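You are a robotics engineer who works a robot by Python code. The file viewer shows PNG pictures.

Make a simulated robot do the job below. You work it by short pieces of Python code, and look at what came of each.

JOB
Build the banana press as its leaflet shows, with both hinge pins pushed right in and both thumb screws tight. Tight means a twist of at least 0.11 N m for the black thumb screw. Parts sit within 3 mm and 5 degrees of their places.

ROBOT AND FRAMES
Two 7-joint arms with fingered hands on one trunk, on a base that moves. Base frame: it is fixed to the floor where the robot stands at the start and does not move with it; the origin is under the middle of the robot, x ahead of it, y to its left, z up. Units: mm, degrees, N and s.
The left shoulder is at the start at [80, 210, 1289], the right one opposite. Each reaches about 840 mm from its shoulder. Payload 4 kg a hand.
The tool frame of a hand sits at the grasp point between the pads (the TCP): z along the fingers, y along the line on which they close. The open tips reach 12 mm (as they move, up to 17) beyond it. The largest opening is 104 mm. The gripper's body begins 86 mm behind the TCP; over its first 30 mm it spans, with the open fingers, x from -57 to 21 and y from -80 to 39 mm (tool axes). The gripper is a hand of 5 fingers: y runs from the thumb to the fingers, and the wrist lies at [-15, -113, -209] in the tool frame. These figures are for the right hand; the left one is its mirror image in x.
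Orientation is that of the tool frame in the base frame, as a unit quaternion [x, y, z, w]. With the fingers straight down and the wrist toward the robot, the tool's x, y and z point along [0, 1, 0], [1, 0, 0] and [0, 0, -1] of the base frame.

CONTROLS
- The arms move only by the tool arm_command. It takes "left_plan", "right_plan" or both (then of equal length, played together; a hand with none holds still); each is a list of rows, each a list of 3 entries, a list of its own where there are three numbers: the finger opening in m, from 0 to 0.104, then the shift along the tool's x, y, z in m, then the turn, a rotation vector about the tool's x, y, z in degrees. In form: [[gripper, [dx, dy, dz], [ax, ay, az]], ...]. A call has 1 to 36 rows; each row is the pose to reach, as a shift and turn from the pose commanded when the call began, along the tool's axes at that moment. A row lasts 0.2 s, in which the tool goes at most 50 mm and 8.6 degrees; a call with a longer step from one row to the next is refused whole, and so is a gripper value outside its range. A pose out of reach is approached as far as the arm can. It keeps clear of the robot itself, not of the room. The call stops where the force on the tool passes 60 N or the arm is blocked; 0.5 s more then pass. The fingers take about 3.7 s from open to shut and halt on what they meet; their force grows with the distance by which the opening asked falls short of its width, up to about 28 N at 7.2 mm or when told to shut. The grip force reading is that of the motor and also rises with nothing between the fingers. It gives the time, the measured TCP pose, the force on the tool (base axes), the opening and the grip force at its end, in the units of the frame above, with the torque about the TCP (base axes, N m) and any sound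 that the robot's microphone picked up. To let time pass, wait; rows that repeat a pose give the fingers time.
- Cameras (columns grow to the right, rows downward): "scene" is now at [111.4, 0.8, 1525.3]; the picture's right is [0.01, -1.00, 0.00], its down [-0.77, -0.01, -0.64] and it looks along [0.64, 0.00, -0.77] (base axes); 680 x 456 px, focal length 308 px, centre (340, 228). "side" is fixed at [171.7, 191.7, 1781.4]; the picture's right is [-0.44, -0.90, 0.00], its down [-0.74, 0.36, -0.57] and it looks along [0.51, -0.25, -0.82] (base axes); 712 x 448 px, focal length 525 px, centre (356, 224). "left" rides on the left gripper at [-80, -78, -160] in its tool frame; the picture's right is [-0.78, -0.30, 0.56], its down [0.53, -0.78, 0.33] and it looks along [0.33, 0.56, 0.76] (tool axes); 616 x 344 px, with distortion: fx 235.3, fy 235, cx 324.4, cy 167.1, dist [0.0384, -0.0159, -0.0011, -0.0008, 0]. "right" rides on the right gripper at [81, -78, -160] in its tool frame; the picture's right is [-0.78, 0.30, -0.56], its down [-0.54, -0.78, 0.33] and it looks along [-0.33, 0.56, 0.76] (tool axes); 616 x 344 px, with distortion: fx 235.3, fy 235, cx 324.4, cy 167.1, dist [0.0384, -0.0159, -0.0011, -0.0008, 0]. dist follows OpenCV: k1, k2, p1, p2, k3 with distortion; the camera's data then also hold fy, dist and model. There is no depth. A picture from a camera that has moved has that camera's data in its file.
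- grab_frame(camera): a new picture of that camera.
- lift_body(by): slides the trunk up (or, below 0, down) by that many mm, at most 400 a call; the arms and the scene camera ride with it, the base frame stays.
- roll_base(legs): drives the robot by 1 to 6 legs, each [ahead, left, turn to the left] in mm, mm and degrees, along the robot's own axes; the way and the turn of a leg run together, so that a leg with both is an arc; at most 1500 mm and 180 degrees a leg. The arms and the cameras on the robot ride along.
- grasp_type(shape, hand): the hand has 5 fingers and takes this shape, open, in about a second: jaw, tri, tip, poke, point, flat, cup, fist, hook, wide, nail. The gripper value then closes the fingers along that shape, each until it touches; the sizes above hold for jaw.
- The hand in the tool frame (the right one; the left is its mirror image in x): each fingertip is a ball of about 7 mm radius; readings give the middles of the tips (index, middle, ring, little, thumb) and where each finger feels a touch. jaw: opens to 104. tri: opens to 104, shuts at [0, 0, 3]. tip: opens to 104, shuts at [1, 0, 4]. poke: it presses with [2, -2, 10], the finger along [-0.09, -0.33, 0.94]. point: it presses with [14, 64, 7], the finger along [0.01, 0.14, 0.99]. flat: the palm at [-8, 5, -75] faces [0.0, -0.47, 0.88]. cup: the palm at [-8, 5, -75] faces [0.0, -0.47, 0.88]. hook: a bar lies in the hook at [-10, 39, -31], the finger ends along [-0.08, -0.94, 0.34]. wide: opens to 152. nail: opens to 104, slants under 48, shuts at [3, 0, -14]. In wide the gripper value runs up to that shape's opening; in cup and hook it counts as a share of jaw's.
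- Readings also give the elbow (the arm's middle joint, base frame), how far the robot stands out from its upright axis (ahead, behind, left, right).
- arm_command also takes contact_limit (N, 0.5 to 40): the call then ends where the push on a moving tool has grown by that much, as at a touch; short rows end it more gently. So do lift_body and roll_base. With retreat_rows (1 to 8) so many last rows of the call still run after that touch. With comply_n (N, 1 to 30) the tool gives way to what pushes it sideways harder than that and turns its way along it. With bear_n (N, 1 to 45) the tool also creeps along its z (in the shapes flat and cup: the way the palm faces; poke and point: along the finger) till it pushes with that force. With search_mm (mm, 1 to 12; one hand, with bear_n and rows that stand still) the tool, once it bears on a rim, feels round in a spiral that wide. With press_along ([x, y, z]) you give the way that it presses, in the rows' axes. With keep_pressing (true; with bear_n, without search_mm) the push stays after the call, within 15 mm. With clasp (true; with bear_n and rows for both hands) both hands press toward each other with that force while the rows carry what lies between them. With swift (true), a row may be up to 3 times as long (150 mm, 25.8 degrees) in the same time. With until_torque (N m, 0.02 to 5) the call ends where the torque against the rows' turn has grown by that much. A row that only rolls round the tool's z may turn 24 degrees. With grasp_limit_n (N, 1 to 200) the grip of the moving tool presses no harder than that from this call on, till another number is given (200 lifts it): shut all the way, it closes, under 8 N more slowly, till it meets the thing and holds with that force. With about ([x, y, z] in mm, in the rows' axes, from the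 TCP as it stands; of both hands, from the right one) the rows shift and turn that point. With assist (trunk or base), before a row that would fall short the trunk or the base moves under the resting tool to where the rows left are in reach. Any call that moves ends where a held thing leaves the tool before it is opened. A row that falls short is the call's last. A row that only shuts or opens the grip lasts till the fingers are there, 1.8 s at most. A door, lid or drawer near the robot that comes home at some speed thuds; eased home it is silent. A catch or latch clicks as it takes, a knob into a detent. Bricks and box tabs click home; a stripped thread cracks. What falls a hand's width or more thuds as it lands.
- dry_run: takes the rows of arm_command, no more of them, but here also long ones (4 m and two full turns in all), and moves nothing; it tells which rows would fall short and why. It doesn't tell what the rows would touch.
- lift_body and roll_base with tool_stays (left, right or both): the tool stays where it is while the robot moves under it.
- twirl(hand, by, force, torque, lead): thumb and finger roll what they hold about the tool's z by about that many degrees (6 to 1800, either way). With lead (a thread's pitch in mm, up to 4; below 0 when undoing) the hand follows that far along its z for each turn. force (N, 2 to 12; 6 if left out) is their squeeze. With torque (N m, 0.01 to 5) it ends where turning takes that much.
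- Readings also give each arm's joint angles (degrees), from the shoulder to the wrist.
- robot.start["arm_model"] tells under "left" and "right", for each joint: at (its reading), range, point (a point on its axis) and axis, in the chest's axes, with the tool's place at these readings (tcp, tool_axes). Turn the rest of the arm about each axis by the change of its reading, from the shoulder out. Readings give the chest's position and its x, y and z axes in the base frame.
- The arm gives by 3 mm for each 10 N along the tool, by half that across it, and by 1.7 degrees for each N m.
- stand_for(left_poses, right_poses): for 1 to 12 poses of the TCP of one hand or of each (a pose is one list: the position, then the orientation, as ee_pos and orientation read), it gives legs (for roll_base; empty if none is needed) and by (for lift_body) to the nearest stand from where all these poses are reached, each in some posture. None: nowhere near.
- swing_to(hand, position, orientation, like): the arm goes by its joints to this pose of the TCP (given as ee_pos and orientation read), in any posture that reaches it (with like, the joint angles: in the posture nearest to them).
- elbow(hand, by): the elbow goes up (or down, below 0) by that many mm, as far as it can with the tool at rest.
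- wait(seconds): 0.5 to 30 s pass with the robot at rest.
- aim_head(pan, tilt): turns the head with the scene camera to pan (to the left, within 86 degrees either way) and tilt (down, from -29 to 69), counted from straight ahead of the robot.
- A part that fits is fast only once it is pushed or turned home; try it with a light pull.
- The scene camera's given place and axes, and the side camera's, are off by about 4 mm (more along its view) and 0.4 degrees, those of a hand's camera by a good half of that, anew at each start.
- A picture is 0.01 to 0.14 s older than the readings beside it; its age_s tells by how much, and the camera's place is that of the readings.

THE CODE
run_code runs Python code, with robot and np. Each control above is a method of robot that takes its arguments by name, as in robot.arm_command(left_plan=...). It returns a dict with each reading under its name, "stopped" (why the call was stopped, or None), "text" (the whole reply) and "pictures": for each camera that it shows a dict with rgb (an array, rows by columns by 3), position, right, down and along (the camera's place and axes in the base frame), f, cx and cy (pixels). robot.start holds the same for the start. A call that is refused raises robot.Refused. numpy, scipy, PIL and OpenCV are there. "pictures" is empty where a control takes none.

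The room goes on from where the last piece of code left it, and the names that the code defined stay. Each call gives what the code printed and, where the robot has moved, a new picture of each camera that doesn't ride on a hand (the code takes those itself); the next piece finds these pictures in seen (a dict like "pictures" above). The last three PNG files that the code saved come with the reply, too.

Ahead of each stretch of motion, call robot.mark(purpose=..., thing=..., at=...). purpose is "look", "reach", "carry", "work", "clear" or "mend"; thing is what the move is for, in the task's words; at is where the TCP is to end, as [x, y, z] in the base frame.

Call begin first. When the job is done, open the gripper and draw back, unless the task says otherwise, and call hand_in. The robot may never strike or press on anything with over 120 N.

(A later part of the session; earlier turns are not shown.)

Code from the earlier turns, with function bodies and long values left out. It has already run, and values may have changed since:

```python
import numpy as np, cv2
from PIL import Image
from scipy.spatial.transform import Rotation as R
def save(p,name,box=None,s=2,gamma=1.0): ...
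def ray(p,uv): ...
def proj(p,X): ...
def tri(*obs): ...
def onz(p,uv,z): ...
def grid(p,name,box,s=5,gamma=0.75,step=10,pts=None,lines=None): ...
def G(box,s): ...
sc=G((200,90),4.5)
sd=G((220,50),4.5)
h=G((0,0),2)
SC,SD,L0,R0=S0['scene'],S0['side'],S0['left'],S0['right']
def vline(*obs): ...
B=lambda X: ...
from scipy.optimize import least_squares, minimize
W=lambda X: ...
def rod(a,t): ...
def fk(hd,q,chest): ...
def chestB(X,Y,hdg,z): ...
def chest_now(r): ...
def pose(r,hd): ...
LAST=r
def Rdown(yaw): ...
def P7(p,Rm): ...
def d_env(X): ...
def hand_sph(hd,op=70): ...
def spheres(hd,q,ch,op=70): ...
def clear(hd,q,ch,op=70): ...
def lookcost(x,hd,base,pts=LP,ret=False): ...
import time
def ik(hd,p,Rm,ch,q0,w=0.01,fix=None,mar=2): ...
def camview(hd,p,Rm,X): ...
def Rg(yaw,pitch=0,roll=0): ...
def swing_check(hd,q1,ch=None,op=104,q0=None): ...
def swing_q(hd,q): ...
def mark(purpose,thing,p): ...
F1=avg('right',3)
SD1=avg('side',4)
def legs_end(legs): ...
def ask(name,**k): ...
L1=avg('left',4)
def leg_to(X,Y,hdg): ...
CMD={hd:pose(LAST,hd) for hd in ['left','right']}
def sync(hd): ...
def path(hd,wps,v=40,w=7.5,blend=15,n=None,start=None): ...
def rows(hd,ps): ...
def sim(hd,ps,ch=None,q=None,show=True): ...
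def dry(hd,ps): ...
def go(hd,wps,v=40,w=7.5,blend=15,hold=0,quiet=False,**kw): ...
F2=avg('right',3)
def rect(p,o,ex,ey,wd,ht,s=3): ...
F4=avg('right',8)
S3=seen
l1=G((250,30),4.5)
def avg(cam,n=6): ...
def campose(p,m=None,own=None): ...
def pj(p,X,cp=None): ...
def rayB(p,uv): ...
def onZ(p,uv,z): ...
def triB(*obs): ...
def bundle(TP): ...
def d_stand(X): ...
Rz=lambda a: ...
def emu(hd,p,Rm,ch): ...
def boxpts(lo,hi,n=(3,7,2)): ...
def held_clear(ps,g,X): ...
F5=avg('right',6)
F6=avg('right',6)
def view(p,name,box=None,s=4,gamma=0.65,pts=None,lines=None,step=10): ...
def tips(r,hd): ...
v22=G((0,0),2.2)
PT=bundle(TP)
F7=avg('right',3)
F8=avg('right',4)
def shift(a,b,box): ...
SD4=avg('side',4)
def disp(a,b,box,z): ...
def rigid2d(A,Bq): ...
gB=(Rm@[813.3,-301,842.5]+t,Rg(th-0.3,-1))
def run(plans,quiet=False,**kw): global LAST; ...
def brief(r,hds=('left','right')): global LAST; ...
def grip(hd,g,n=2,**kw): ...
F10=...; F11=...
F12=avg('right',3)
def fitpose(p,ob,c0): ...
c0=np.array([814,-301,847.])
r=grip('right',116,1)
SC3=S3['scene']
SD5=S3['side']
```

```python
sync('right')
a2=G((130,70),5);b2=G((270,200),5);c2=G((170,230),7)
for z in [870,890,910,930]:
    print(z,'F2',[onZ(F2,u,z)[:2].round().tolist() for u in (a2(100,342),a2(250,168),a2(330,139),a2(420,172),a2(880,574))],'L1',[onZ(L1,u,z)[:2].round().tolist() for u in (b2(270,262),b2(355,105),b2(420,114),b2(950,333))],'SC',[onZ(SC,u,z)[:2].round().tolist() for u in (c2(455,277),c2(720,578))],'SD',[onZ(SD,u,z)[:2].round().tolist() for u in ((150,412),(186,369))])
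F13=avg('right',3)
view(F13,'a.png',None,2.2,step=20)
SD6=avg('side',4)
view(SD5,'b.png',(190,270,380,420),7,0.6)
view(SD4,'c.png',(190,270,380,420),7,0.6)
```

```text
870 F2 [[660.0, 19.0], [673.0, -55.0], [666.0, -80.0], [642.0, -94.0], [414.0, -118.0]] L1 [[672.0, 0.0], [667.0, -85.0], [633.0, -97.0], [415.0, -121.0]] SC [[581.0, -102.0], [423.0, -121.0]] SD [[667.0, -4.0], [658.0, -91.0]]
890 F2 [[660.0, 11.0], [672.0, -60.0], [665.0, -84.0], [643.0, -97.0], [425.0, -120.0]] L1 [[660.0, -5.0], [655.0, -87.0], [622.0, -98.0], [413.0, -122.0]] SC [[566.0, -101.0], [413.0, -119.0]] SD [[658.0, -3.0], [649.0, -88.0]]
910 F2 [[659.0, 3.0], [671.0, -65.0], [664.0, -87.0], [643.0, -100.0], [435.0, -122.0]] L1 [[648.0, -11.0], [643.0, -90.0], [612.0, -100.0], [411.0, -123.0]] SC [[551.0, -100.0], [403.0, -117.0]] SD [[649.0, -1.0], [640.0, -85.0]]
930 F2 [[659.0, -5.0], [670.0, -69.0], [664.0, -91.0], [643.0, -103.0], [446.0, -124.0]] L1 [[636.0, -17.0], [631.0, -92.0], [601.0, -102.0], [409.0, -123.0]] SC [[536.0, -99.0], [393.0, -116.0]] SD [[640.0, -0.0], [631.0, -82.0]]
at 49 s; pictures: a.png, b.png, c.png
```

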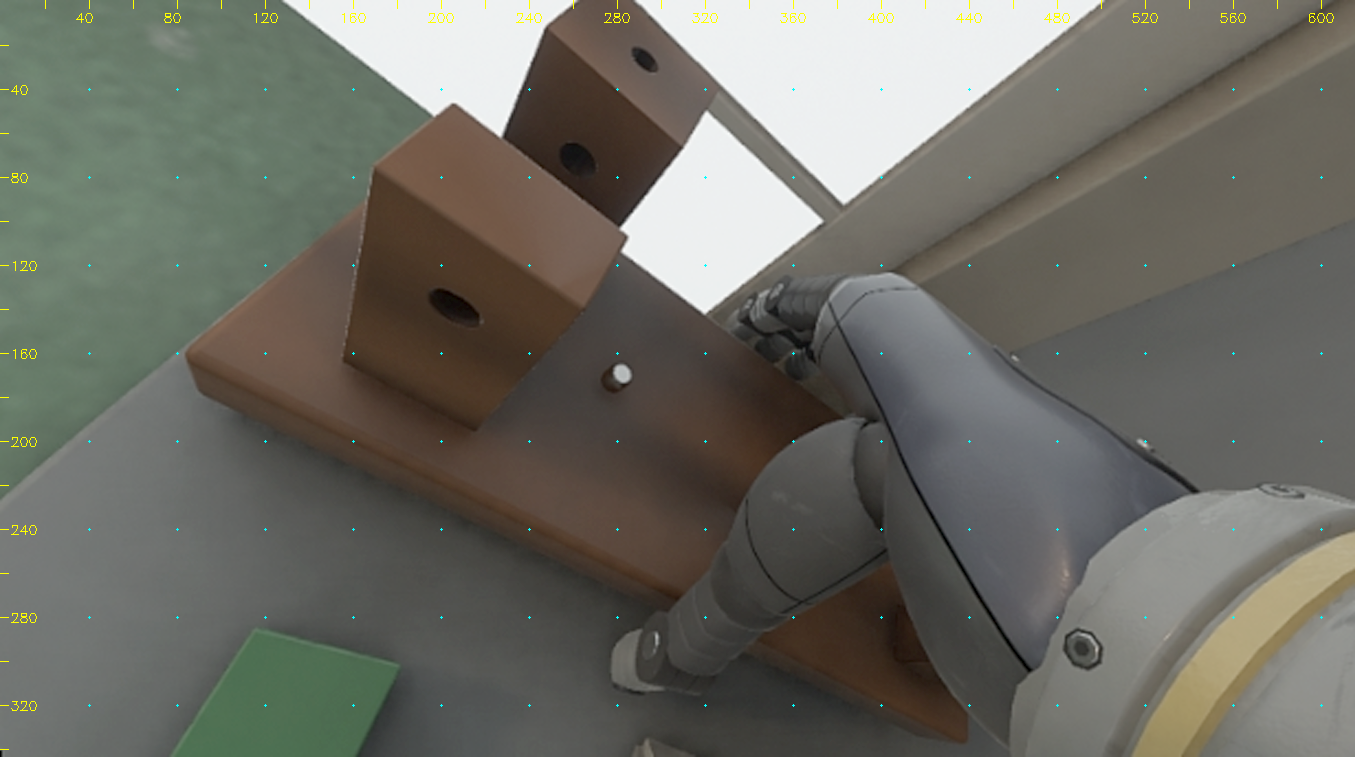

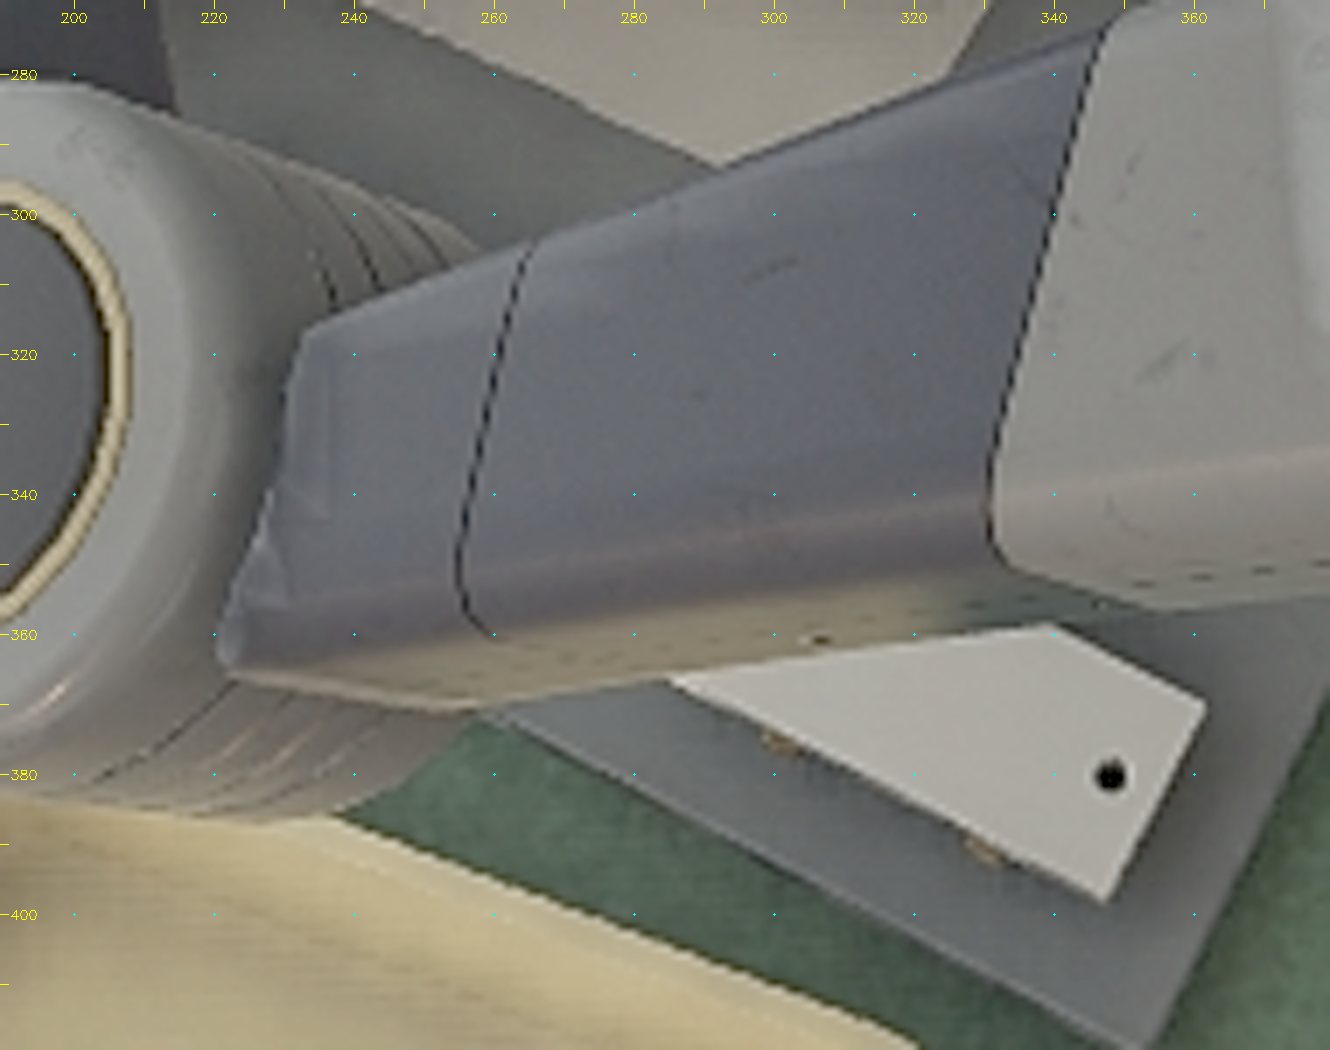

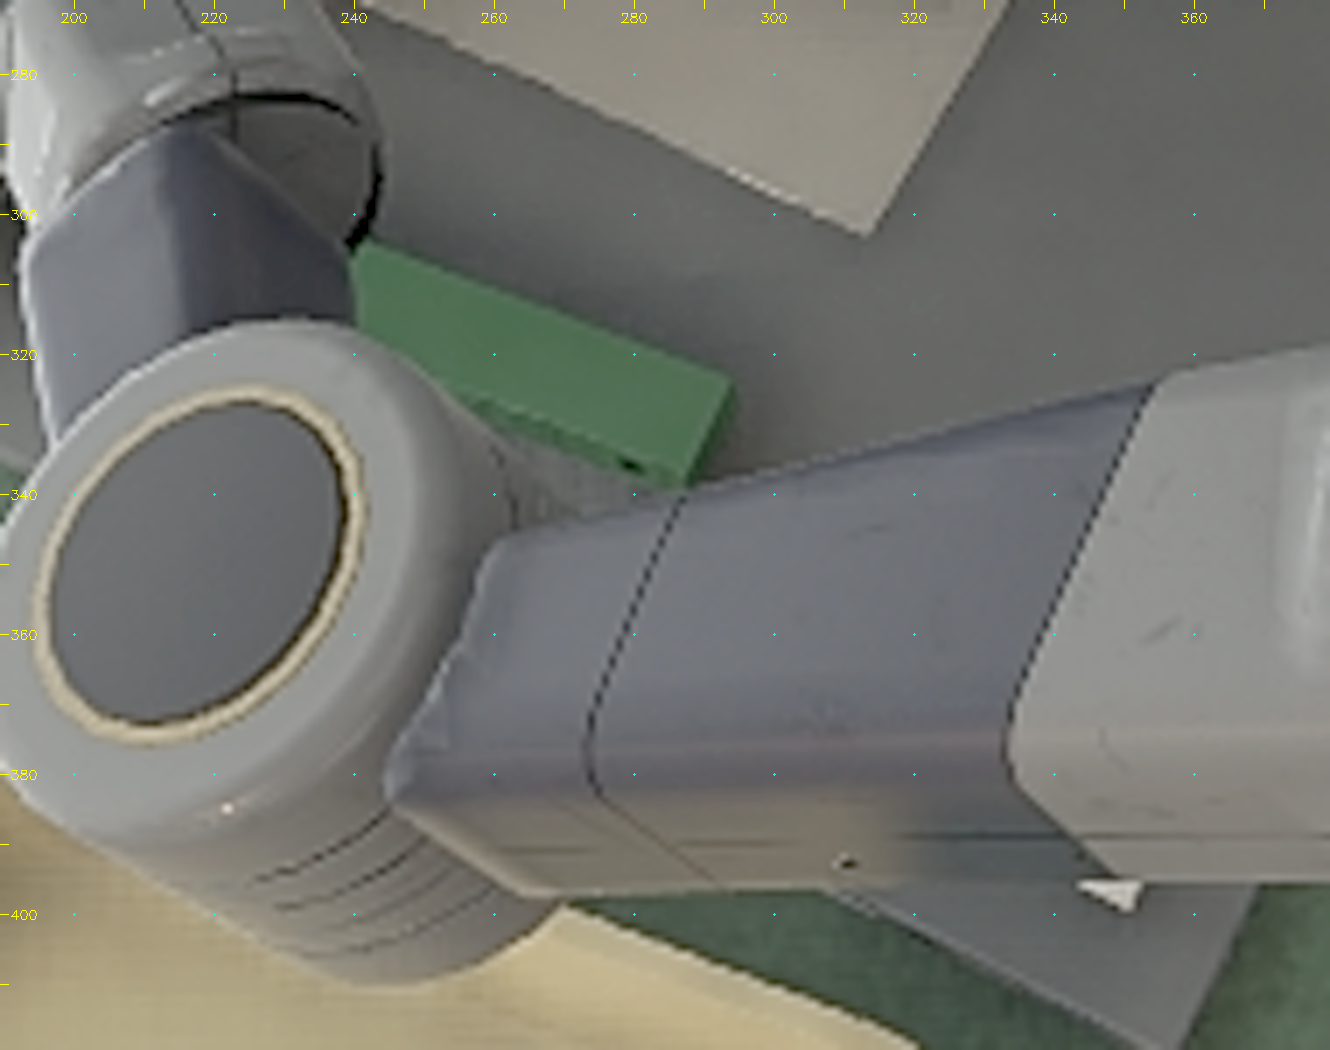

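```python
SHIFT=np.array([-5.,0,0])
TRI=np.array([[725,828],[573,1099],[567,1097],[527,828.]])
gL=(np.array([628,-234,842.]),Rg(-84.5))
ps=path('right',[(CMD['right'][0]+[0,3,45],None),([760,-270,965],Rg(-25),90),([650,-235,935],Rg(-78),56),(gL[0]+[0,0,45],gL[1],52)],v=35);Q,cm,_=sim('right',ps);print(cm[:,0].round())
x=dry('right',ps)
if cm[:,0].min()>12 and 'every row' in x['text']:
    mark('reach','green lever',gL[0]);r=run({'right':ps});print(r['right_fingertips'])
    F14=avg('right',4)
    def boxlines(c,Rm,lo,hi):
        V=np.array([[x,y,z] for x in (lo[0],hi[0]) for y in (lo[1],hi[1]) for z in (lo[2],hi[2])])@Rm.T+c
        return [(V[i],V[j]) for i in range(8) for j in range(i+1,8) if bin(i^j).count('1')==1]
    view(F14,'a.png',None,2.2,step=20,lines=boxlines(np.array([625,-234,830]),Rz(5.5),[-90.5,-14.5,0],[90.5,14.5,20]),pts=tips(LAST,'right'))
```

```text
sim rows 15 err 0.1 clear(stand,wall,rwall,bench) [  3.  21. 449.  25.] q end [-16.  62.  93.  80. -96. -63.  64.]
[24. 38. 49. 60. 72. 78. 79. 64. 42. 20.  9.  3. 12. 16. 18.]
dry: every row is in reach
right fingertips at the last pose, as now bent (base frame): [[690.0, 152.0, 889.0], [677.0, 140.0, 888.0], [666.0, 129.0, 892.0], [653.0, 120.0, 913.0], [596.0, 244.0, 892.0]]
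at 49 s; pictures: scene, side
```

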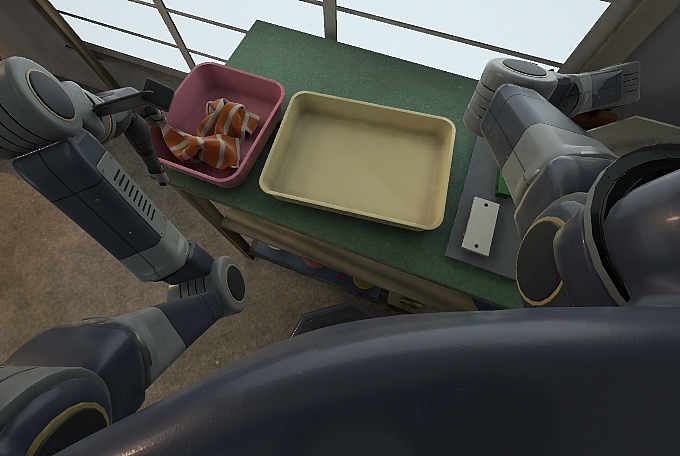

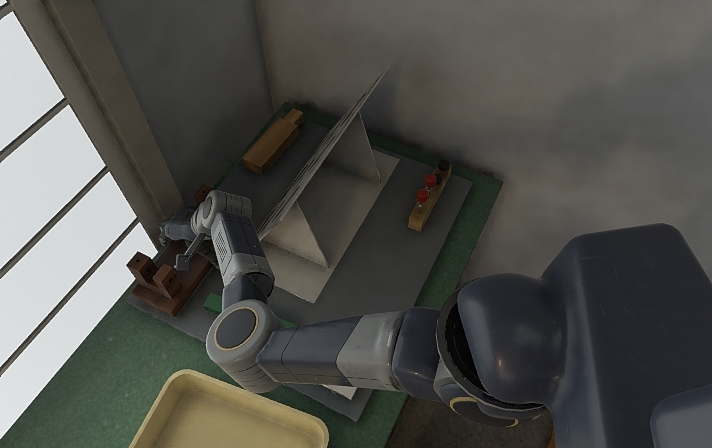

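```python
def boxlines(c,Rm,lo,hi):
    V=np.array([[x,y,z] for x in (lo[0],hi[0]) for y in (lo[1],hi[1]) for z in (lo[2],hi[2])])@Rm.T+c
    return [(V[i],V[j]) for i in range(8) for j in range(i+1,8) if bin(i^j).count('1')==1]
ps=path('right',[(CMD['right'][0]+[0,3,45],None),([760,-272,965],Rg(-20),90),([665,-212,940],Rg(-74),52),(gL[0]+[0,4,42],gL[1],48)],v=35);Q,cm,_=sim('right',ps);print(cm[:,0].round())
if cm[:,0].min()>12:
    mark('reach','green lever',gL[0]);r=run({'right':ps});print(r['right_fingertips'])
    F14=avg('right',4)
    view(F14,'a.png',None,2.2,step=20,lines=boxlines(np.array([625,-234,830]),Rz(5.5),[-90.5,-14.5,0],[90.5,14.5,20]),pts=tips(LAST,'right'))
```

```text
sim rows 15 err 0.1 clear(stand,wall,rwall,bench) [ 23.  21. 449.  25.] q end [-16.  62.  93.  80. -96. -63.  65.]
[24. 38. 50. 62. 73. 79. 78. 61. 43. 31. 26. 29. 31. 26. 23.]
  off right [-2.2 -0.9  1.7] [0.4 1.7 0. ]
t 52.5 stopped: None | chest [  19.   -51.4 1265.9] 36.1
  right [ 625.8 -230.9  885.7] F [-0.5 -0.7 -0.7] T [ 0.   -0.01  0.  ] op 46.9 gf 0.0 q [-15.  62.  93.  79. -96. -64.  63.] elb [ 357.   46. 1126.]
[[5.6, 30.7, 3.2], [-11.4, 31.1, 4.0], [-26.5, 31.5, 0.4], [-42.8, 34.1, -12.0], [0.1, -31.3, 2.9]]
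at 53 s; pictures: scene, side, a.png
```

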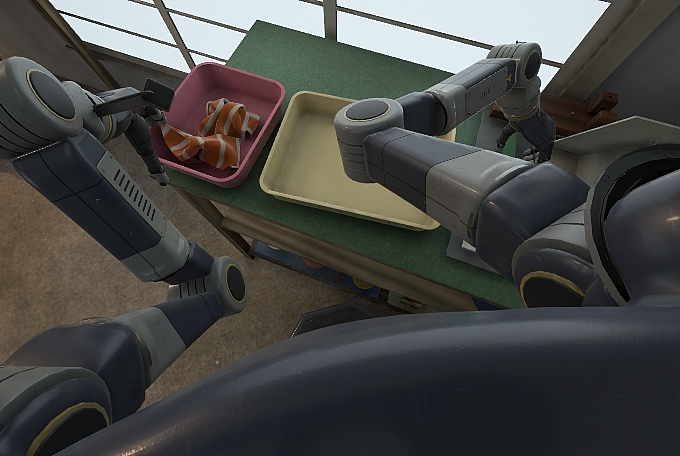

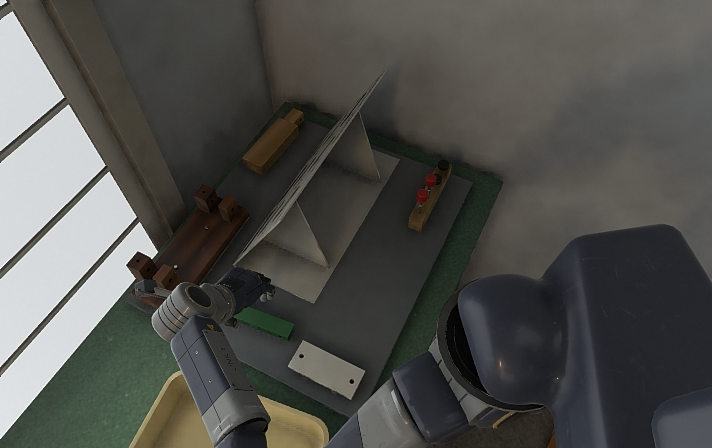

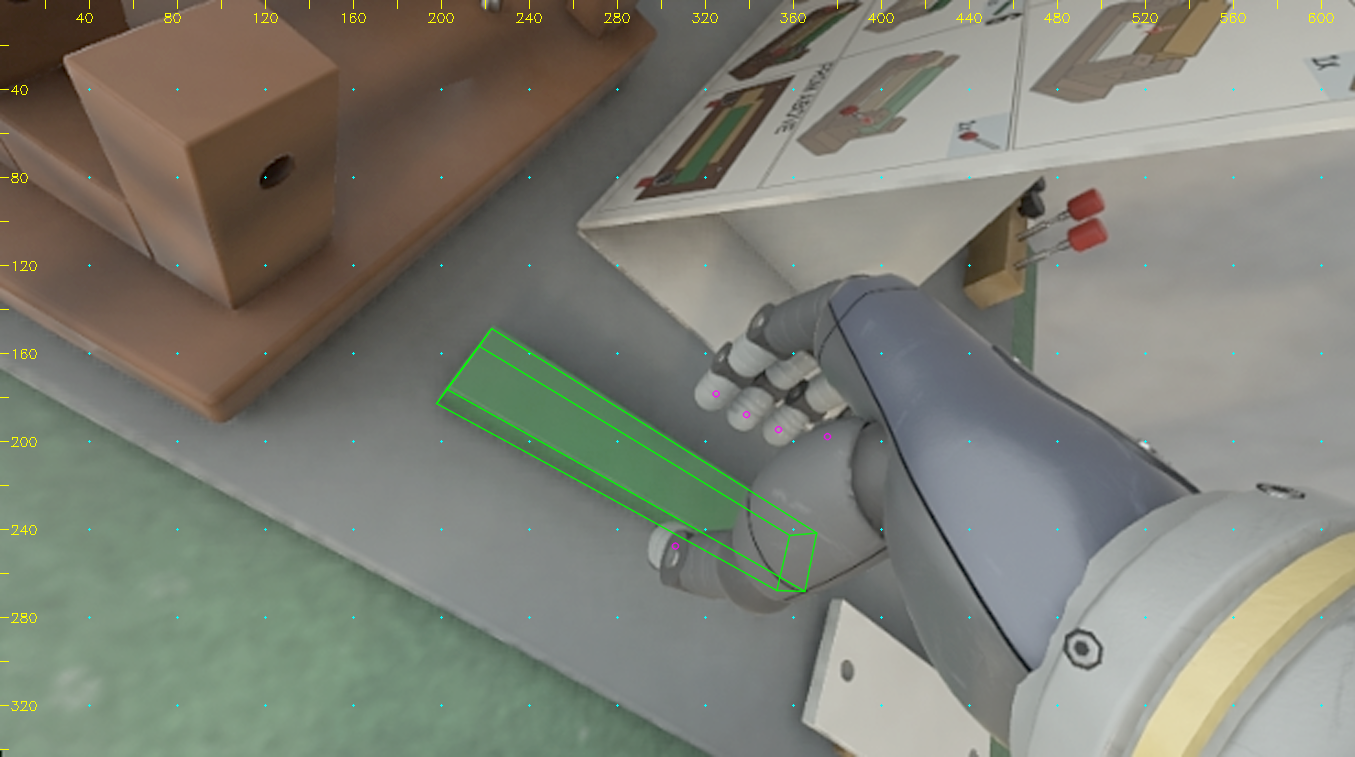

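```python
sync('right')
gL=(np.array([628,-234,843.]),Rg(-84.5))
r=go('right',[gL],v=14)
r=grip('right',0,1);print(r['right_fingertips'])
mark('carry','green lever',[442,-400,843])
r=go('right',[(gL[0]+[-3,3,45],None)],v=18)
F15=avg('right',4)
p,Rm=pose(LAST,'right')
view(F15,'a.png',None,2.2,step=20,lines=boxlines(p+[-3,0,-13],Rz(5.5),[-90.5,-14.5,0],[90.5,14.5,20]),pts=tips(LAST,'right'))
LX=boxpts([-90.5,-14.5,0],[90.5,14.5,20],(7,2,2))@Rz(5.5).T+[625,-234,830]
ps=path('right',[([520,-232,895],Rg(-82)),([445,-300,892],Rg(-62)),([440,-398,875],Rg(-55)),([440,-398,850],Rg(-55))],v=35);Q,cm,_=sim('right',ps);print(cm[:,0].round(),held_clear(ps,gL,LX)[:,0].round());x=dry('right',ps)
```

```text
off right [2.5 1.1 1.5] [-0.   0.4  0.2]
t 53.9 stopped: None | chest [  19.   -51.4 1265.9] 36.1
  right [ 630.5 -232.9  844.5] F [0.1 0.3 1.2] T [ 0.06  0.02 -0.03] op 47.6 gf 0.1 q [-15.  57.  94.  75. -94. -61.  69.] elb [ 350.   35. 1104.]
   right_touch : [None, None, None, None, [4.0, -35.5, 11.5]]
  off right [1.7 0.  1.5] [-0.3  0.3  0. ]
t 56.2 stopped: None | chest [  18.7  -51.2 1265.9] 36.1
  right [ 629.7 -234.   844.5] F [-0.3  0.6  0.8] T [-0.05 -0.04 -0.03] op 20.2 gf 28.4 q [-14.  57.  94.  75. -94. -61.  69.] elb [ 350.   35. 1104.]
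   right_mean force : [-0.01  0.05  0.39]
   right_touch : [[5.0, 16.5, 3.7], [-9.7, 14.2, 3.8], [-26.9, 12.1, 0.7], None, [1.0, -15.3, 2.8]]
[[5.2, 20.6, 4.4], [-11.2, 18.6, 3.5], [-26.6, 17.4, 0.8], [-42.0, 15.1, -11.9], [1.7, -18.9, 3.4]]
  off right [ 1.6 -0.5  1.8] [-0.1  0.4  0.2]
t 57.4 stopped: None | chest [  19.1  -51.4 1266. ] 36.1
  right [ 626.6 -231.5  889.8] F [ 0.3 -0.6 -1.7] T [ 0.02 -0.01  0.  ] op 19.8 gf 27.7 q [-16.  62.  92.  81. -95. -64.  63.] elb [ 352.   48. 1124.]
   right_touch : [[8.6, 15.6, 3.6], [-10.2, 14.0, 3.7], [-26.8, 13.5, 0.8], [-41.7, 14.5, -5.3], [0.4, -15.9, 2.4]]
sim rows 11 err 0.2 clear(stand,wall,rwall,bench) [ 30. 186. 345.   9.] q end [-37.  21. 129. 114. -13. -63.  -6.]
[34. 34. 34. 32. 30. 44. 59. 59. 59. 57. 55.] [62. 65. 69. 65. 51. 43. 36. 11. 10. 11.  8.]
dry: every row is in reach
right fingertips at the last pose, as now bent (base frame): [[613.0, -45.0, 847.0], [607.0, -63.0, 847.0], [602.0, -79.0, 850.0], [594.0, -92.0, 863.0], [573.0, -41.0, 848.0]]
at 57 s; pictures: scene, side, a.png
```

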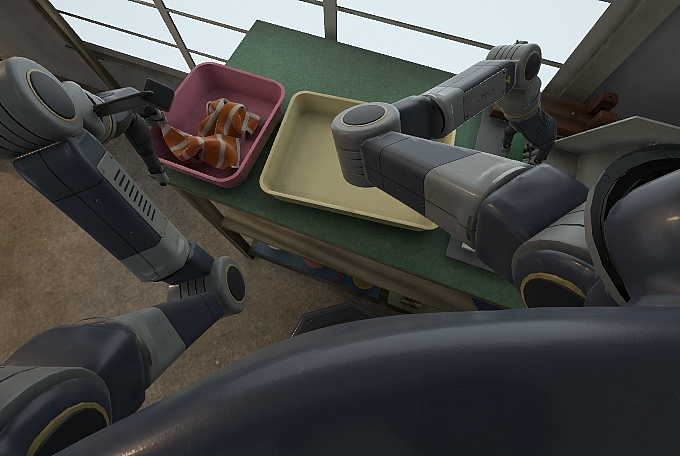

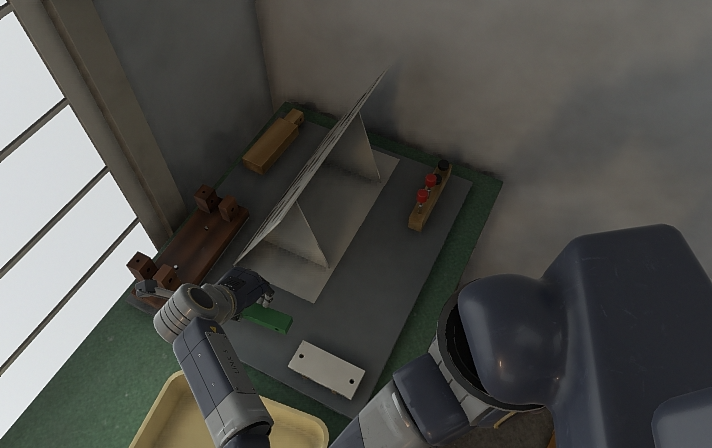

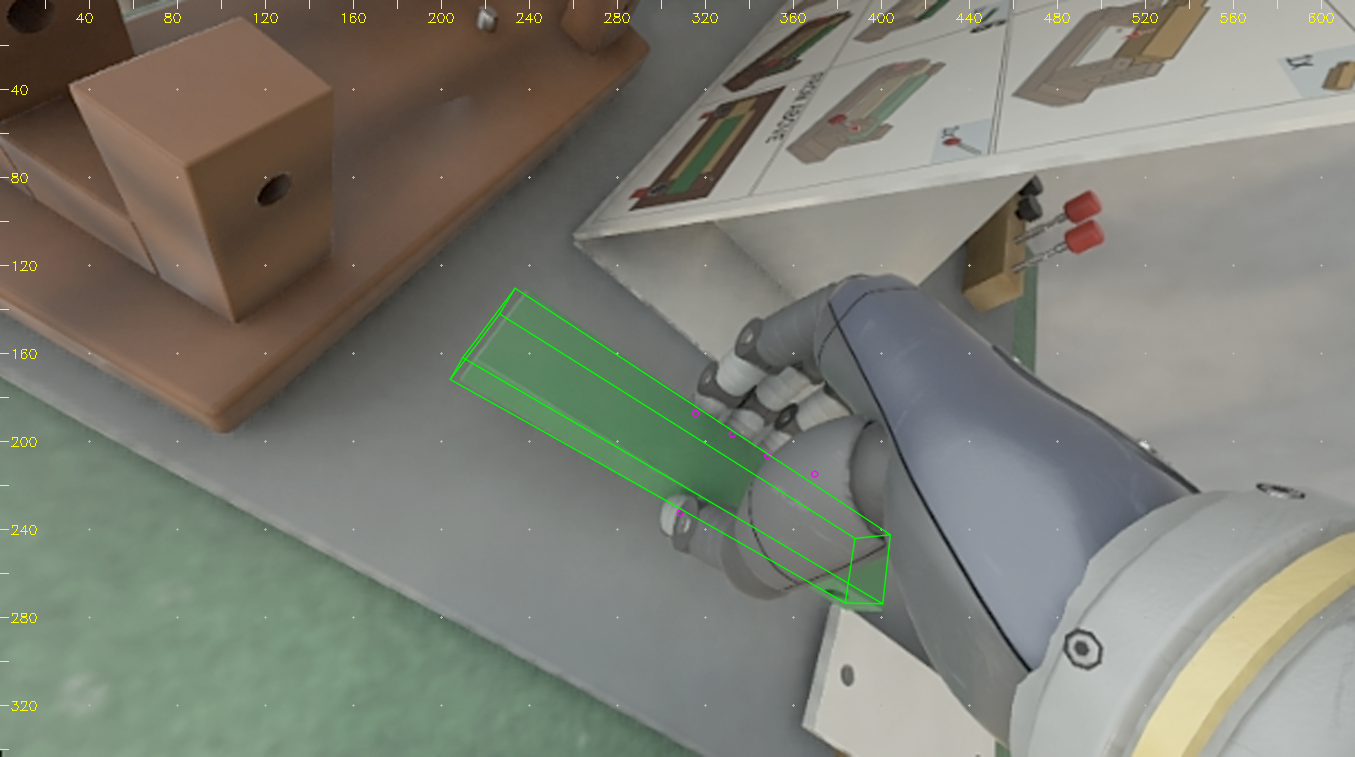

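```python
def nudge(hd,dp,da): CMD[hd]=(CMD[hd][0]+dp,R.from_rotvec(np.radians(da)).as_matrix()@CMD[hd][1])
nudge('right',[1.7,-.3,1.6],[-.1,.35,.15])
ps=path('right',[([520,-235,892],Rg(-90)),([440,-300,888],Rg(-108)),([437,-385,870],Rg(-118)),([437,-386,852],Rg(-118))],v=35);Q,cm,_=sim('right',ps);hc=held_clear(ps,gL,LX)[:,0];print(cm[:,0].round(),hc.round());x=dry('right',ps)
if cm[:,0].min()>5 and hc.min()>4 and 'every row' in x['text']:
    mark('carry','green lever',[437,-386,844])
    r=run({'right':ps})
    r=go('right',[([437,-386,842],None)],v=3,contact_limit=3)
    mark('clear','green lever',[437,-380,890])
    r=grip('right',46,1)
```

```text
sim rows 10 err 0.1 clear(stand,wall,rwall,bench) [-25. 183. 374.  11.] q end [ -6.  52. 107. 100. -82. -62.  62.]
[ 34.  33.  32.  31.  47.  55.  19. -18. -23. -25.] [64. 66. 66. 52. 21. -0.  7.  8.  9.  7.]
dry: every row is in reach
right fingertips at the last pose, as now bent (base frame): [[591.0, -57.0, 846.0], [574.0, -60.0, 846.0], [557.0, -63.0, 849.0], [541.0, -61.0, 862.0], [577.0, -20.0, 847.0]]
at 57 s; pictures: scene, side
```

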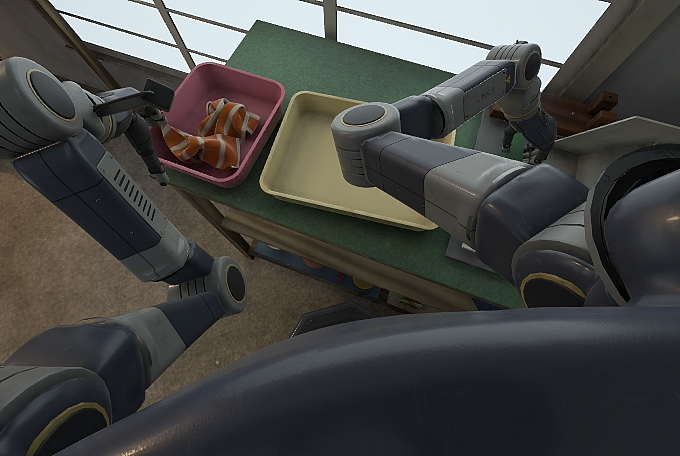

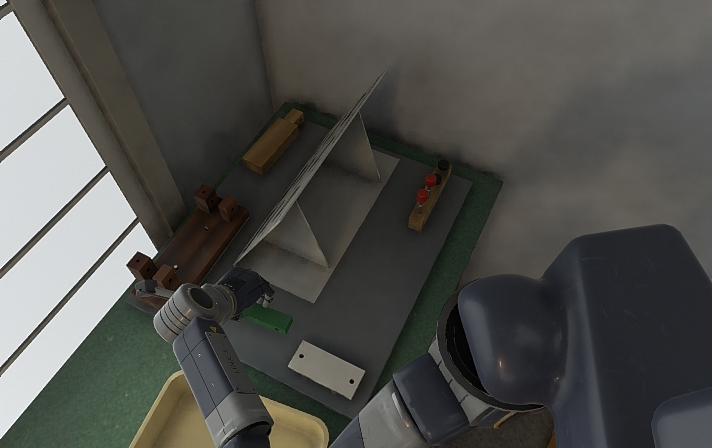

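```python
for n,o in [('L apex',[(SC,sc(562,340)),(SD,sd(333,668))]),('L bot',[(SC,sc(627,637)),(SD,sd(481,980)),(L0,l1(850,268)),(R0,h(397,177))]),('R apex',[(SC,sc(891,182)),(SD,sd(620,278)),(R0,h(708,44))]),('R bot',[(SC,sc(910,468)),(SD,sd(716,598)),(R0,h(618,206))])]:
    print(n,*triB(*o))
def prism(X,poly,y0,y1):
    q=X[:,[0,2]];dm=np.full(len(X),1e9);ins=np.ones(len(X),bool)
    for i in range(len(poly)):
        a,b=poly[i],poly[(i+1)%len(poly)];e=b-a;t=np.clip((q-a)@e/(e@e),0,1)
        dm=np.minimum(dm,np.linalg.norm(q-a-t[:,None]*e,axis=1));ins&=(e[0]*(q-a)[:,1]-e[1]*(q-a)[:,0])>0
    d2=np.where(ins,-dm,dm);dy=np.maximum(X[:,1]-y1,y0-X[:,1])
    return np.where((d2>0)&(dy>0),np.hypot(d2,dy),np.maximum(d2,dy))
SHEET=np.array([[726,828],[573,1099],[567,1097],[720,828.]]);FIN=np.array([[720,828],[598,1043],[536,828.]]);SOFF=np.zeros(3)
def d_stand(X):
    X=np.atleast_2d(X)-SOFF;return np.minimum(prism(X,SHEET,-741,-315),prism(X,FIN,-665,-392))
ps=path('right',[([520,-235,892],Rg(-90)),([432,-290,888],Rg(-106)),([433,-375,870],Rg(-118)),([434,-376,852],Rg(-118))],v=35);Q,cm,_=sim('right',ps);hc=held_clear(ps,gL,LX)[:,0];print(cm[:,0].round(),hc.round())
```

```text
L apex [ 599.665 -399.805 1038.908] [ 0. -0. -0.  0.]
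L bot [ 546.469 -403.276  829.336] [ 0.2  0.1  0.  -0.6 -0.1  0.1 -0.3  0.2]
R apex [ 594.356 -644.473 1041.447] [-0.1  1.   0.5 -0.9 -0.4 -0.4]
R bot [ 540.228 -646.317  843.066] [-0.6  0.   0.5 -0.7 -0.6  0.3]
sim rows 11 err 0.1 clear(stand,wall,rwall,bench) [ 19. 181. 384.  11.] q end [ -9.  52. 108. 101. -82. -63.  63.]
[ 44.  56.  75.  95. 106.  84.  66.  39.  19.  20.  26.] [75. 74. 79. 90. 99. 92. 73. 50. 35. 24. 20.]
at 57 s; pictures: none, as the robot has not moved
```

```python
mark('carry','green lever',[434,-376,844])
r=run({'right':ps})
r=go('right',[([434,-376,842],None)],v=3,contact_limit=3)
mark('clear','green lever',[434,-370,890])
r=grip('right',46,1)
F16=avg('right',4)
view(F16,'a.png',None,2.2,step=20,lines=boxlines(np.array([428,-373,830]),Rz(-28),[-90.5,-14.5,0],[90.5,14.5,20]),pts=tips(LAST,'right'))
```

```text
off right [-1.5  0.  -2. ] [-0.2 -0.1  0. ]
t 60.2 stopped: None | chest [  18.7  -51.7 1265.9] 36.1
  right [ 432.5 -376.   850. ] F [ 0.5 -0.9 -0.8] T [-0.01 -0.01  0.02] op 19.8 gf 27.7 q [-10.  51. 109. 102. -81. -63.  63.] elb [ 357.    9. 1084.]
   right_touch : [[7.4, 14.9, 4.2], [-10.6, 14.0, 4.0], [-26.6, 14.1, -0.1], [-42.0, 14.3, -6.8], [-0.2, -14.6, 3.8]]
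  off right [-0.   1.5  2.3] [-0.1  0.1  0. ]
t 61.7 stopped: stopped in row 5 (right hand): the force on the tool changed by as much as was asked; the commanded pose now lies on the row's line, as far along as the tool got | chest [  18.8  -51.9 1265.9] 36.1
  right [ 434.  -374.5  844.3] F [ 0.4  0.5 -0.1] T [0.02 0.03 0.01] op 19.8 gf 27.6 q [-10.  51. 109. 101. -81. -62.  64.] elb [ 358.    9. 1082.]
   right_touch : [[6.4, 14.4, 3.3], [-10.4, 14.6, 3.4], [-26.8, 14.3, -0.1], [-41.8, 13.2, -6.1], [0.4, -15.4, 3.4]]
   stopped in row 5 (right hand) : the force on the tool changed by as much as was asked; the commanded pose now lies on the row's line, as far along as the tool got
  off right [ 0.1 -0.1 -0.4] [-0.1 -0.2 -0.1]
t 63.0 stopped: None | chest [  18.7  -51.8 1265.9] 36.1
  right [ 434.1 -374.5  843.9] F [ 0.7 -0.2 -0.7] T [-0.02  0.04  0.01] op 46.3 gf 0.0 q [-10.  51. 109. 101. -80. -62.  64.] elb [ 358.    9. 1082.]
   right_mean force : [-0.3   0.14 -0.01]
at 63 s; pictures: scene, side, a.png
```

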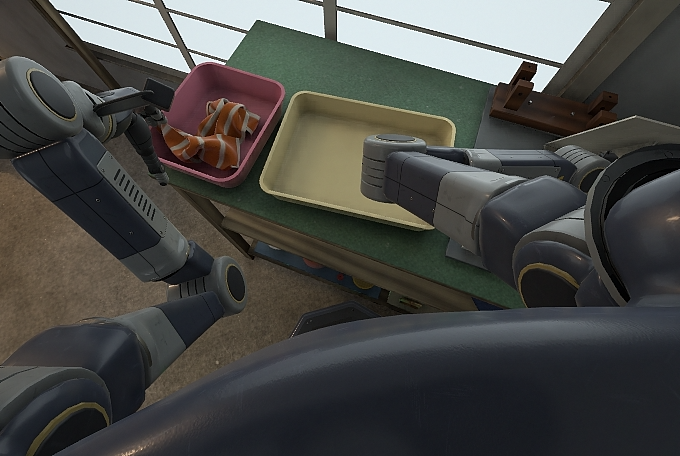

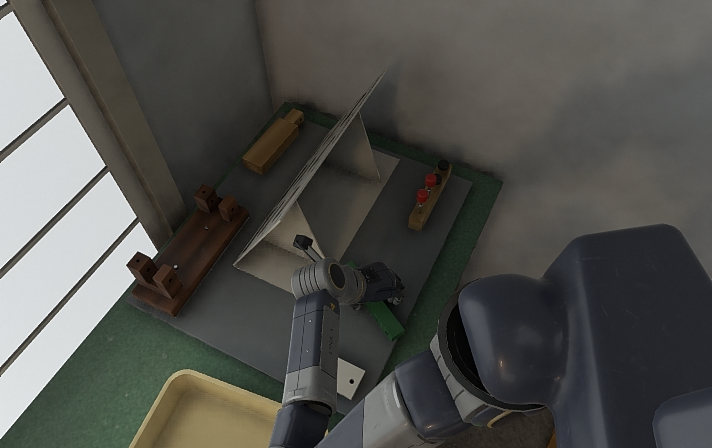

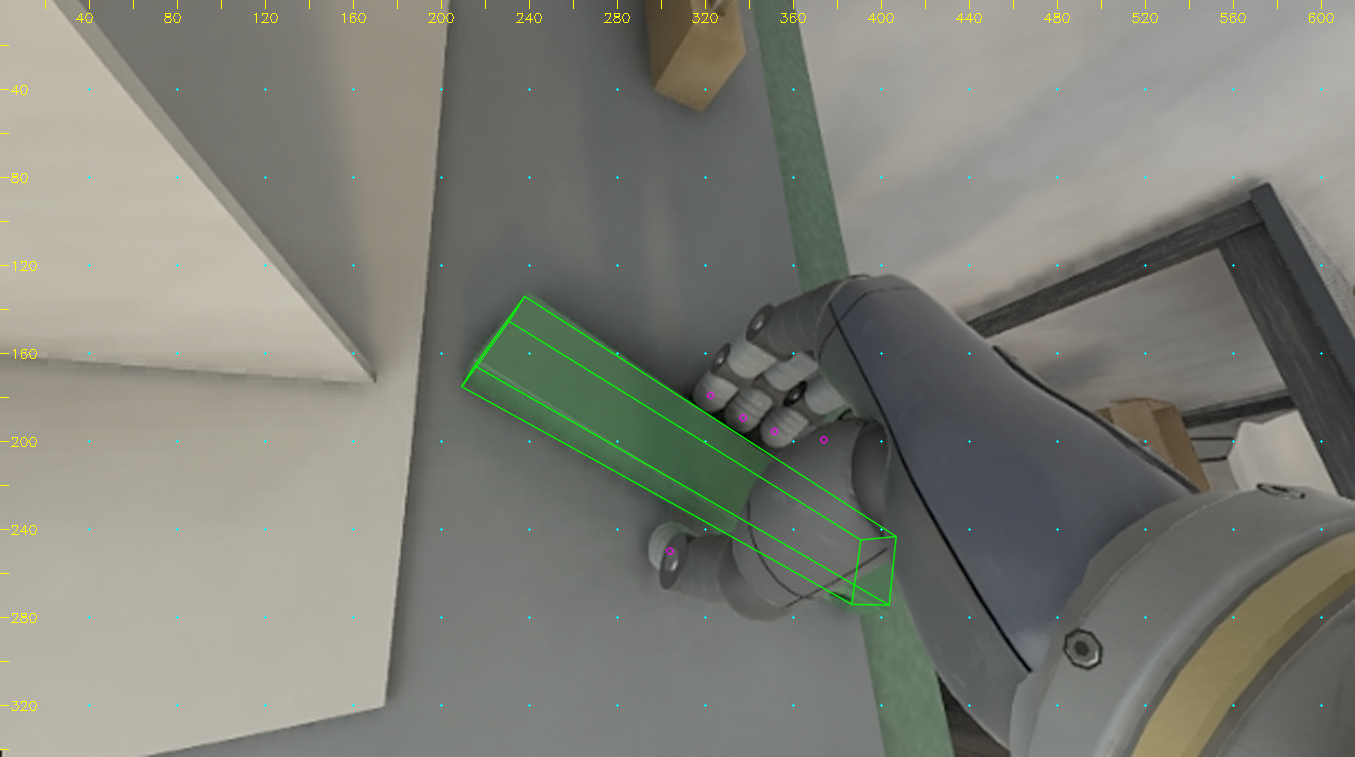

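```python
def xf(x):  # pose vector (x,y,z, rx,ry, yaw) -> origin, rotation
    return np.array(x[:3],float),Rz(x[5])@cv2.Rodrigues(np.radians([x[3],x[4],0.]))[0]
def m_base(d):
    bx=[([-d['w'],d['y0'],0],[d['w'],d['y1'],d['h']])]
    ci=[]
    for y,top,hz in ((d['yT'],d['tT'],d['hT']),(d['yL'],d['tL'],d['hL'])):
        bx+=[([d['g'],y-d['pw'],d['h']],[d['xo'],y+d['pw'],top]),([d['xi'],y-d['pw'],d['h']],[-d['g'],y+d['pw'],top])]
        ci+=[([d['xs'],y,top],[0,0,1],d['rs'])]+[([x,y,hz],[n,0,0],d['rh']) for x,n in ((d['xo'],1),(d['g'],-1),(-d['g'],1),(d['xi'],-1))]
    bx+=[([-d['g'],d['yT']-d['pw'],d['h']],[d['g'],d['yT']+d['pw'],d['br']])]
    ci+=[([0,s*d['ys'],d['st']],[0,0,1],d['rt']) for s in (1,-1)]
    return bx,ci
def m_plate(d): return [([-d['w'],-d['l'],-d['t']],[d['w'],d['l'],0])],[([0,s*d['ys'],0],[0,0,1],d['r']) for s in (1,-1)]
def m_block(d): return [([-d['w'],0,0],[d['w'],d['l'],d['h']]),([-d['tw'],-d['tl'],d['tb']],[d['tw'],0,d['th']])],[([s*d['tw'],d['hy'],d['hz']],[s,0,0],d['r']) for s in (1,-1)]
def m_lever(d): return [([-d['w'],-d['l'],0],[d['w'],d['l'],d['h']])],[([s*d['w'],d['hy'],d['hz']],[s,0,0],d['r']) for s in (1,-1)]
MOD={'base':m_base,'plate':m_plate,'block':m_block,'lever':m_lever}
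DIM={'base':dict(w=48.8,y0=-140.,y1=134.2,h=33.,yT=95.2,tT=107.,hT=83.5,yL=-105.,tL=82.,hL=59.,g=15.5,xo=44.,xi=-35.2,pw=16.7,xs=30.5,rs=3.,rh=4.,br=62.,ys=52.1,st=39.5,rt=2.8),
 'plate':dict(w=28.,l=66.,t=6.,ys=52.1,r=4.),'block':dict(w=27.3,l=152.,h=28.,tw=15.,tl=43.,tb=0.,th=28.,hy=-29.,hz=14.,r=4.),'lever':dict(w=14.5,l=90.5,h=20.,hy=76.,hz=10.,r=4.)}
EDG=[(i,j) for i in range(8) for j in range(i+1,8) if bin(i^j).count('1')==1]
def samples(name,d,x,cnt=None):
    bx,ci=MOD[name](d);P=[];T=[];N=[];c2=[];k=0
    for lo,hi in bx:
        V=np.array([[a,b,c] for a in (lo[0],hi[0]) for b in (lo[1],hi[1]) for c in (lo[2],hi[2])],float)
        for i,j in EDG:
            e=V[j]-V[i];L=np.linalg.norm(e);n=cnt[k] if cnt else int(np.clip(L/3,1,40));k+=1;c2.append(n)
            t=np.linspace(.1,.9,n) if n>1 else np.array([.5]);P.append(V[i]+t[:,None]*e);T.append(np.tile(e/L,(n,1)));N.append(np.zeros((n,3)))
    a=np.arange(16)*np.pi/8
    for c,n,r_ in ci:
        n=np.array(n,float);u=np.array([0,1.,0]);v=np.cross(n,u)
        P.append(np.array(c)+r_*(np.cos(a)[:,None]*u+np.sin(a)[:,None]*v));T.append(-np.sin(a)[:,None]*u+np.cos(a)[:,None]*v);N.append(np.tile(n,(16,1)))
    o,Rm=xf(x);return np.vstack(P)@Rm.T+o,np.vstack(T)@Rm.T,np.vstack(N)@Rm.T,c2
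def hidden(P,c,objs):
    hid=np.zeros(len(P),bool)
    for name,x in objs:
        o,Rm=xf(x);Pl=(P-o)@Rm;D=(c-o)@Rm-Pl;D=np.where(abs(D)<1e-9,1e-9,D)
        for lo,hi in MOD[name](DIM[name])[0]:
            t0=(np.array(lo)+.15-Pl)/D;t1=(np.array(hi)-.15-Pl)/D
            a=np.minimum(t0,t1).max(1);b=np.maximum(t0,t1).min(1);hid|=(b>np.maximum(a,0))&(a<1)
    return hid
def handmask(p):
    m=np.ones(np.asarray(p['rgb']).shape[:2],np.uint8)
    if p['cam'] in('left','right'):
        op=p.get('rd',{}).get(p['cam']+'_opening',104)
        if op>75: poly=[[318,150],[335,128],[385,120],[412,120],[545,215],[616,217],[616,344],[455,344],[402,258],[328,322],[274,322],[276,272],[335,225],[352,196],[385,186],[345,184]]
        else: poly=[[306,195],[314,162],[338,140],[385,120],[412,120],[545,215],[616,217],[616,344],[455,344],[402,258],[352,286],[300,272],[291,240],[305,220],[330,222],[335,205]]
        poly=np.array(poly)
        if p['cam']=='left': poly[:,0]=np.where(poly[:,0]==616,0,643-poly[:,0])
        cv2.fillPoly(m,[poly],0)
    for pl in p.get('mask',[]): cv2.fillPoly(m,[np.array(pl,np.int32)],0)
    return m
def match(p,name,d,x,rad,others=(),thr=2.5):
    P,T,N,cnt=samples(name,d,x);c,Rc=campose(p);uv=pj(p,P);t=pj(p,P+T*.3)-uv;t/=np.linalg.norm(t,axis=1)[:,None]+1e-12;n=np.c_[-t[:,1],t[:,0]]
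    if '_g' not in p: p['_g']=cv2.GaussianBlur(np.asarray(p['rgb']).astype(np.float32),(0,0),.6)
    Hh,Ww=p['_g'].shape[:2];v=(c-P)/np.linalg.norm(c-P,axis=1)[:,None]
    ok=(uv[:,0]>4)&(uv[:,0]<Ww-5)&(uv[:,1]>4)&(uv[:,1]<Hh-5)&((P-c)@Rc[:,2]>20)&~hidden(P,c,[(name,x)]+list(others))&((abs(N).sum(1)==0)|((N*v).sum(1)>.25))
    ui=np.clip(uv.round().astype(int),0,[Ww-1,Hh-1]);ok&=handmask(p)[ui[:,1],ui[:,0]]>0
    i=np.where(ok)[0];s=np.arange(-rad-1,rad+1.01,.25)
    if len(i)==0: return i,uv[i],n[i],np.zeros(0),cnt
    q=(uv[i,None]+s[None,:,None]*n[i,None]).astype(np.float32)
    pr=sum(cv2.remap(p['_g'],q[...,0]+np.float32(k*t[i,0,None]),q[...,1]+np.float32(k*t[i,1,None]),cv2.INTER_CUBIC) for k in(-.7,0,.7))/3
    g=np.linalg.norm(pr[:,4:]-pr[:,:-4],axis=2);ss=s[2:-2]
    pk=(g[:,1:-1]>=g[:,:-2])&(g[:,1:-1]>=g[:,2:]);sc_=np.where(pk,g[:,1:-1],0)*np.exp(-(ss[1:-1]/(1.3*rad))**2);j=sc_.argmax(1)+1;ar=np.arange(len(i))
    a,b,cc=g[ar,j-1],g[ar,j],g[ar,j+1];off=ss[j]+.125*(a-cc)/np.minimum(a-2*b+cc,-1e-6)
    good=(sc_.max(1)>0)&(b>thr);w=np.sqrt(np.minimum(b/15,1))
    return i[good],(uv[i]+off[:,None]*n[i])[good],n[i][good],w[good],cnt
def fit(name,x0,pics,free=(0,1,5),dims=(),rads=(4,2.5,1.5,1.5),others=(),own=None,prior=None,show=True):
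    x=np.array(x0,float);d=DIM[name];free=list(free);nf=len(free);nd=len(dims);d0=np.array([d[k] for k in dims]);so=np.array([.6,.6,.6,.1,.1,.1])
    own=len(pics)>1 if own is None else own
    for rad in rads:
        M=[match(p,name,d,x,rad,others) for p in pics]
        def f(z):
            xx=x.copy();xx[free]=z[:nf];dd=dict(d);dd.update(zip(dims,z[nf:nf+nd]));P=samples(name,dd,xx,M[0][4])[0];e=[]
            for k,(p,(i,uv,n,w,_)) in enumerate(zip(pics,M)):
                cp=campose(p,None,z[nf+nd+6*k:nf+nd+6*k+6] if own else None);e.append(((pj(p,P[i],cp)-uv)*n).sum(1)*w)
            e=np.concatenate(e);e=np.sign(e)*.5*np.sqrt(np.log1p((e/.5)**2))
            return np.r_[e,(z[nf:nf+nd]-d0)*.1,(z[nf+nd:].reshape(-1,6)/so).ravel()*1.0,(z[:nf]-np.array(x0)[free])*(0.01 if prior is None else 1/np.array(prior))]
        z0=np.r_[x[free],[d[k] for k in dims],np.ravel([p.get('own',np.zeros(6)) for p in pics]) if own else []]
        s=least_squares(f,z0,max_nfev=15,diff_step=None);x[free]=s.x[:nf];d.update(zip(dims,s.x[nf:nf+nd]))
        if own:
            for k,p in enumerate(pics): p['own']=s.x[nf+nd+6*k:nf+nd+6*k+6]
    if show:
        sg=np.sqrt(np.diag(np.linalg.pinv(s.jac.T@s.jac)));m=sum(len(a[0]) for a in M)
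        print(name,x.round(2),'+-',sg[:nf].round(2),'n',[len(a[0]) for a in M],'rms',np.sqrt(np.mean(s.fun[:m]**2)).round(2),{k:(round(float(d[k]),2),round(float(sg[nf+j]),2)) for j,k in enumerate(dims)})
    return x
def overlay(p,name,objs,box=None,s=4,gamma=.65,pts=None):
    view(p,name,box,s,gamma,pts=pts,step=10 if s>3 else 20);im=np.array(Image.open(name));box=box or (0,0);box=[max(int(box[0]),0),max(int(box[1]),0)];c,Rc=campose(p)
    for nm,x in objs:
        P,T,N,_=samples(nm,DIM[nm],x);ok=~hidden(P,c,objs)&((abs(N).sum(1)==0)|((N*(c-P)).sum(1)>0))&((P-c)@Rc[:,2]>20)
        for u,v in pj(p,P[ok]): cv2.circle(im,(int(((u-box[0]+.5)*s-.5)*16),int(((v-box[1]+.5)*s-.5)*16)),14,{'base':(0,255,0),'plate':(255,0,0),'block':(0,120,255),'lever':(255,0,255)}.get(nm,(255,255,0)),-1,cv2.LINE_AA,4)
    Image.fromarray(im).save(name)
xB0=np.array([813.7,-306.2,831,0,0,-.26])
t0=time.time()
xB0=fit('base',xB0,[SD1,L1,F4,F5,F6,F7,F8],dims=list(DIM['base']),rads=(3,2,1.5,1.2));print(time.time()-t0)
overlay(F7,'a.png',[('base',xB0)],(80,0,360,240),5)
overlay(F4,'b.png',[('base',xB0)],(55,135,310,344),5)
xP=fit('plate',[447.8,-208.1,846,0,0,89.6],[SC,L0,L1,R0,F1],free=(0,1,2,5),dims=['w','l','ys','r','t'])
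overlay(R0,'c.png',[('plate',xP)],(0,60,100,190),8)
```

```text
base [ 813.25 -306.14  831.      0.      0.     -0.36] +- [0.34 0.41 0.05] n [808, 529, 668, 444, 402, 342, 422] rms 0.27 {'w': (49.1, 0.12), 'y0': (-133.94, 0.48), 'y1': (134.67, 0.3), 'h': (33.15, 0.51), 'yT': (94.85, 0.26), 'tT': (106.33, 0.4), 'hT': (84.43, 0.48), 'yL': (-105.18, 0.33), 'tL': (81.68, 0.57), 'hL': (59.47, 1.01), 'g': (15.65, 0.06), 'xo': (45.46, 0.16), 'xi': (-35.11, 0.1), 'pw': (16.85, 0.05), 'xs': (31.12, 0.15), 'rs': (3.14, 0.09), 'rh': (4.4, 0.14), 'br': (60.69, 0.62), 'ys': (51.98, 0.22), 'st': (41.18, 0.6), 'rt': (2.79, 0.1)}
5.141353607177734
plate [ 447.17 -207.99  846.75    0.      0.     89.55] +- [0.7  0.53 1.34 0.12] n [236, 236, 236, 169, 209] rms 0.13 {'w': (28.19, 0.1), 'l': (65.15, 0.2), 'ys': (52.1, 10.0), 'r': (4.0, 10.0), 't': (0.01, 0.31)}
at 63 s; pictures: a.png, b.png, c.png
```

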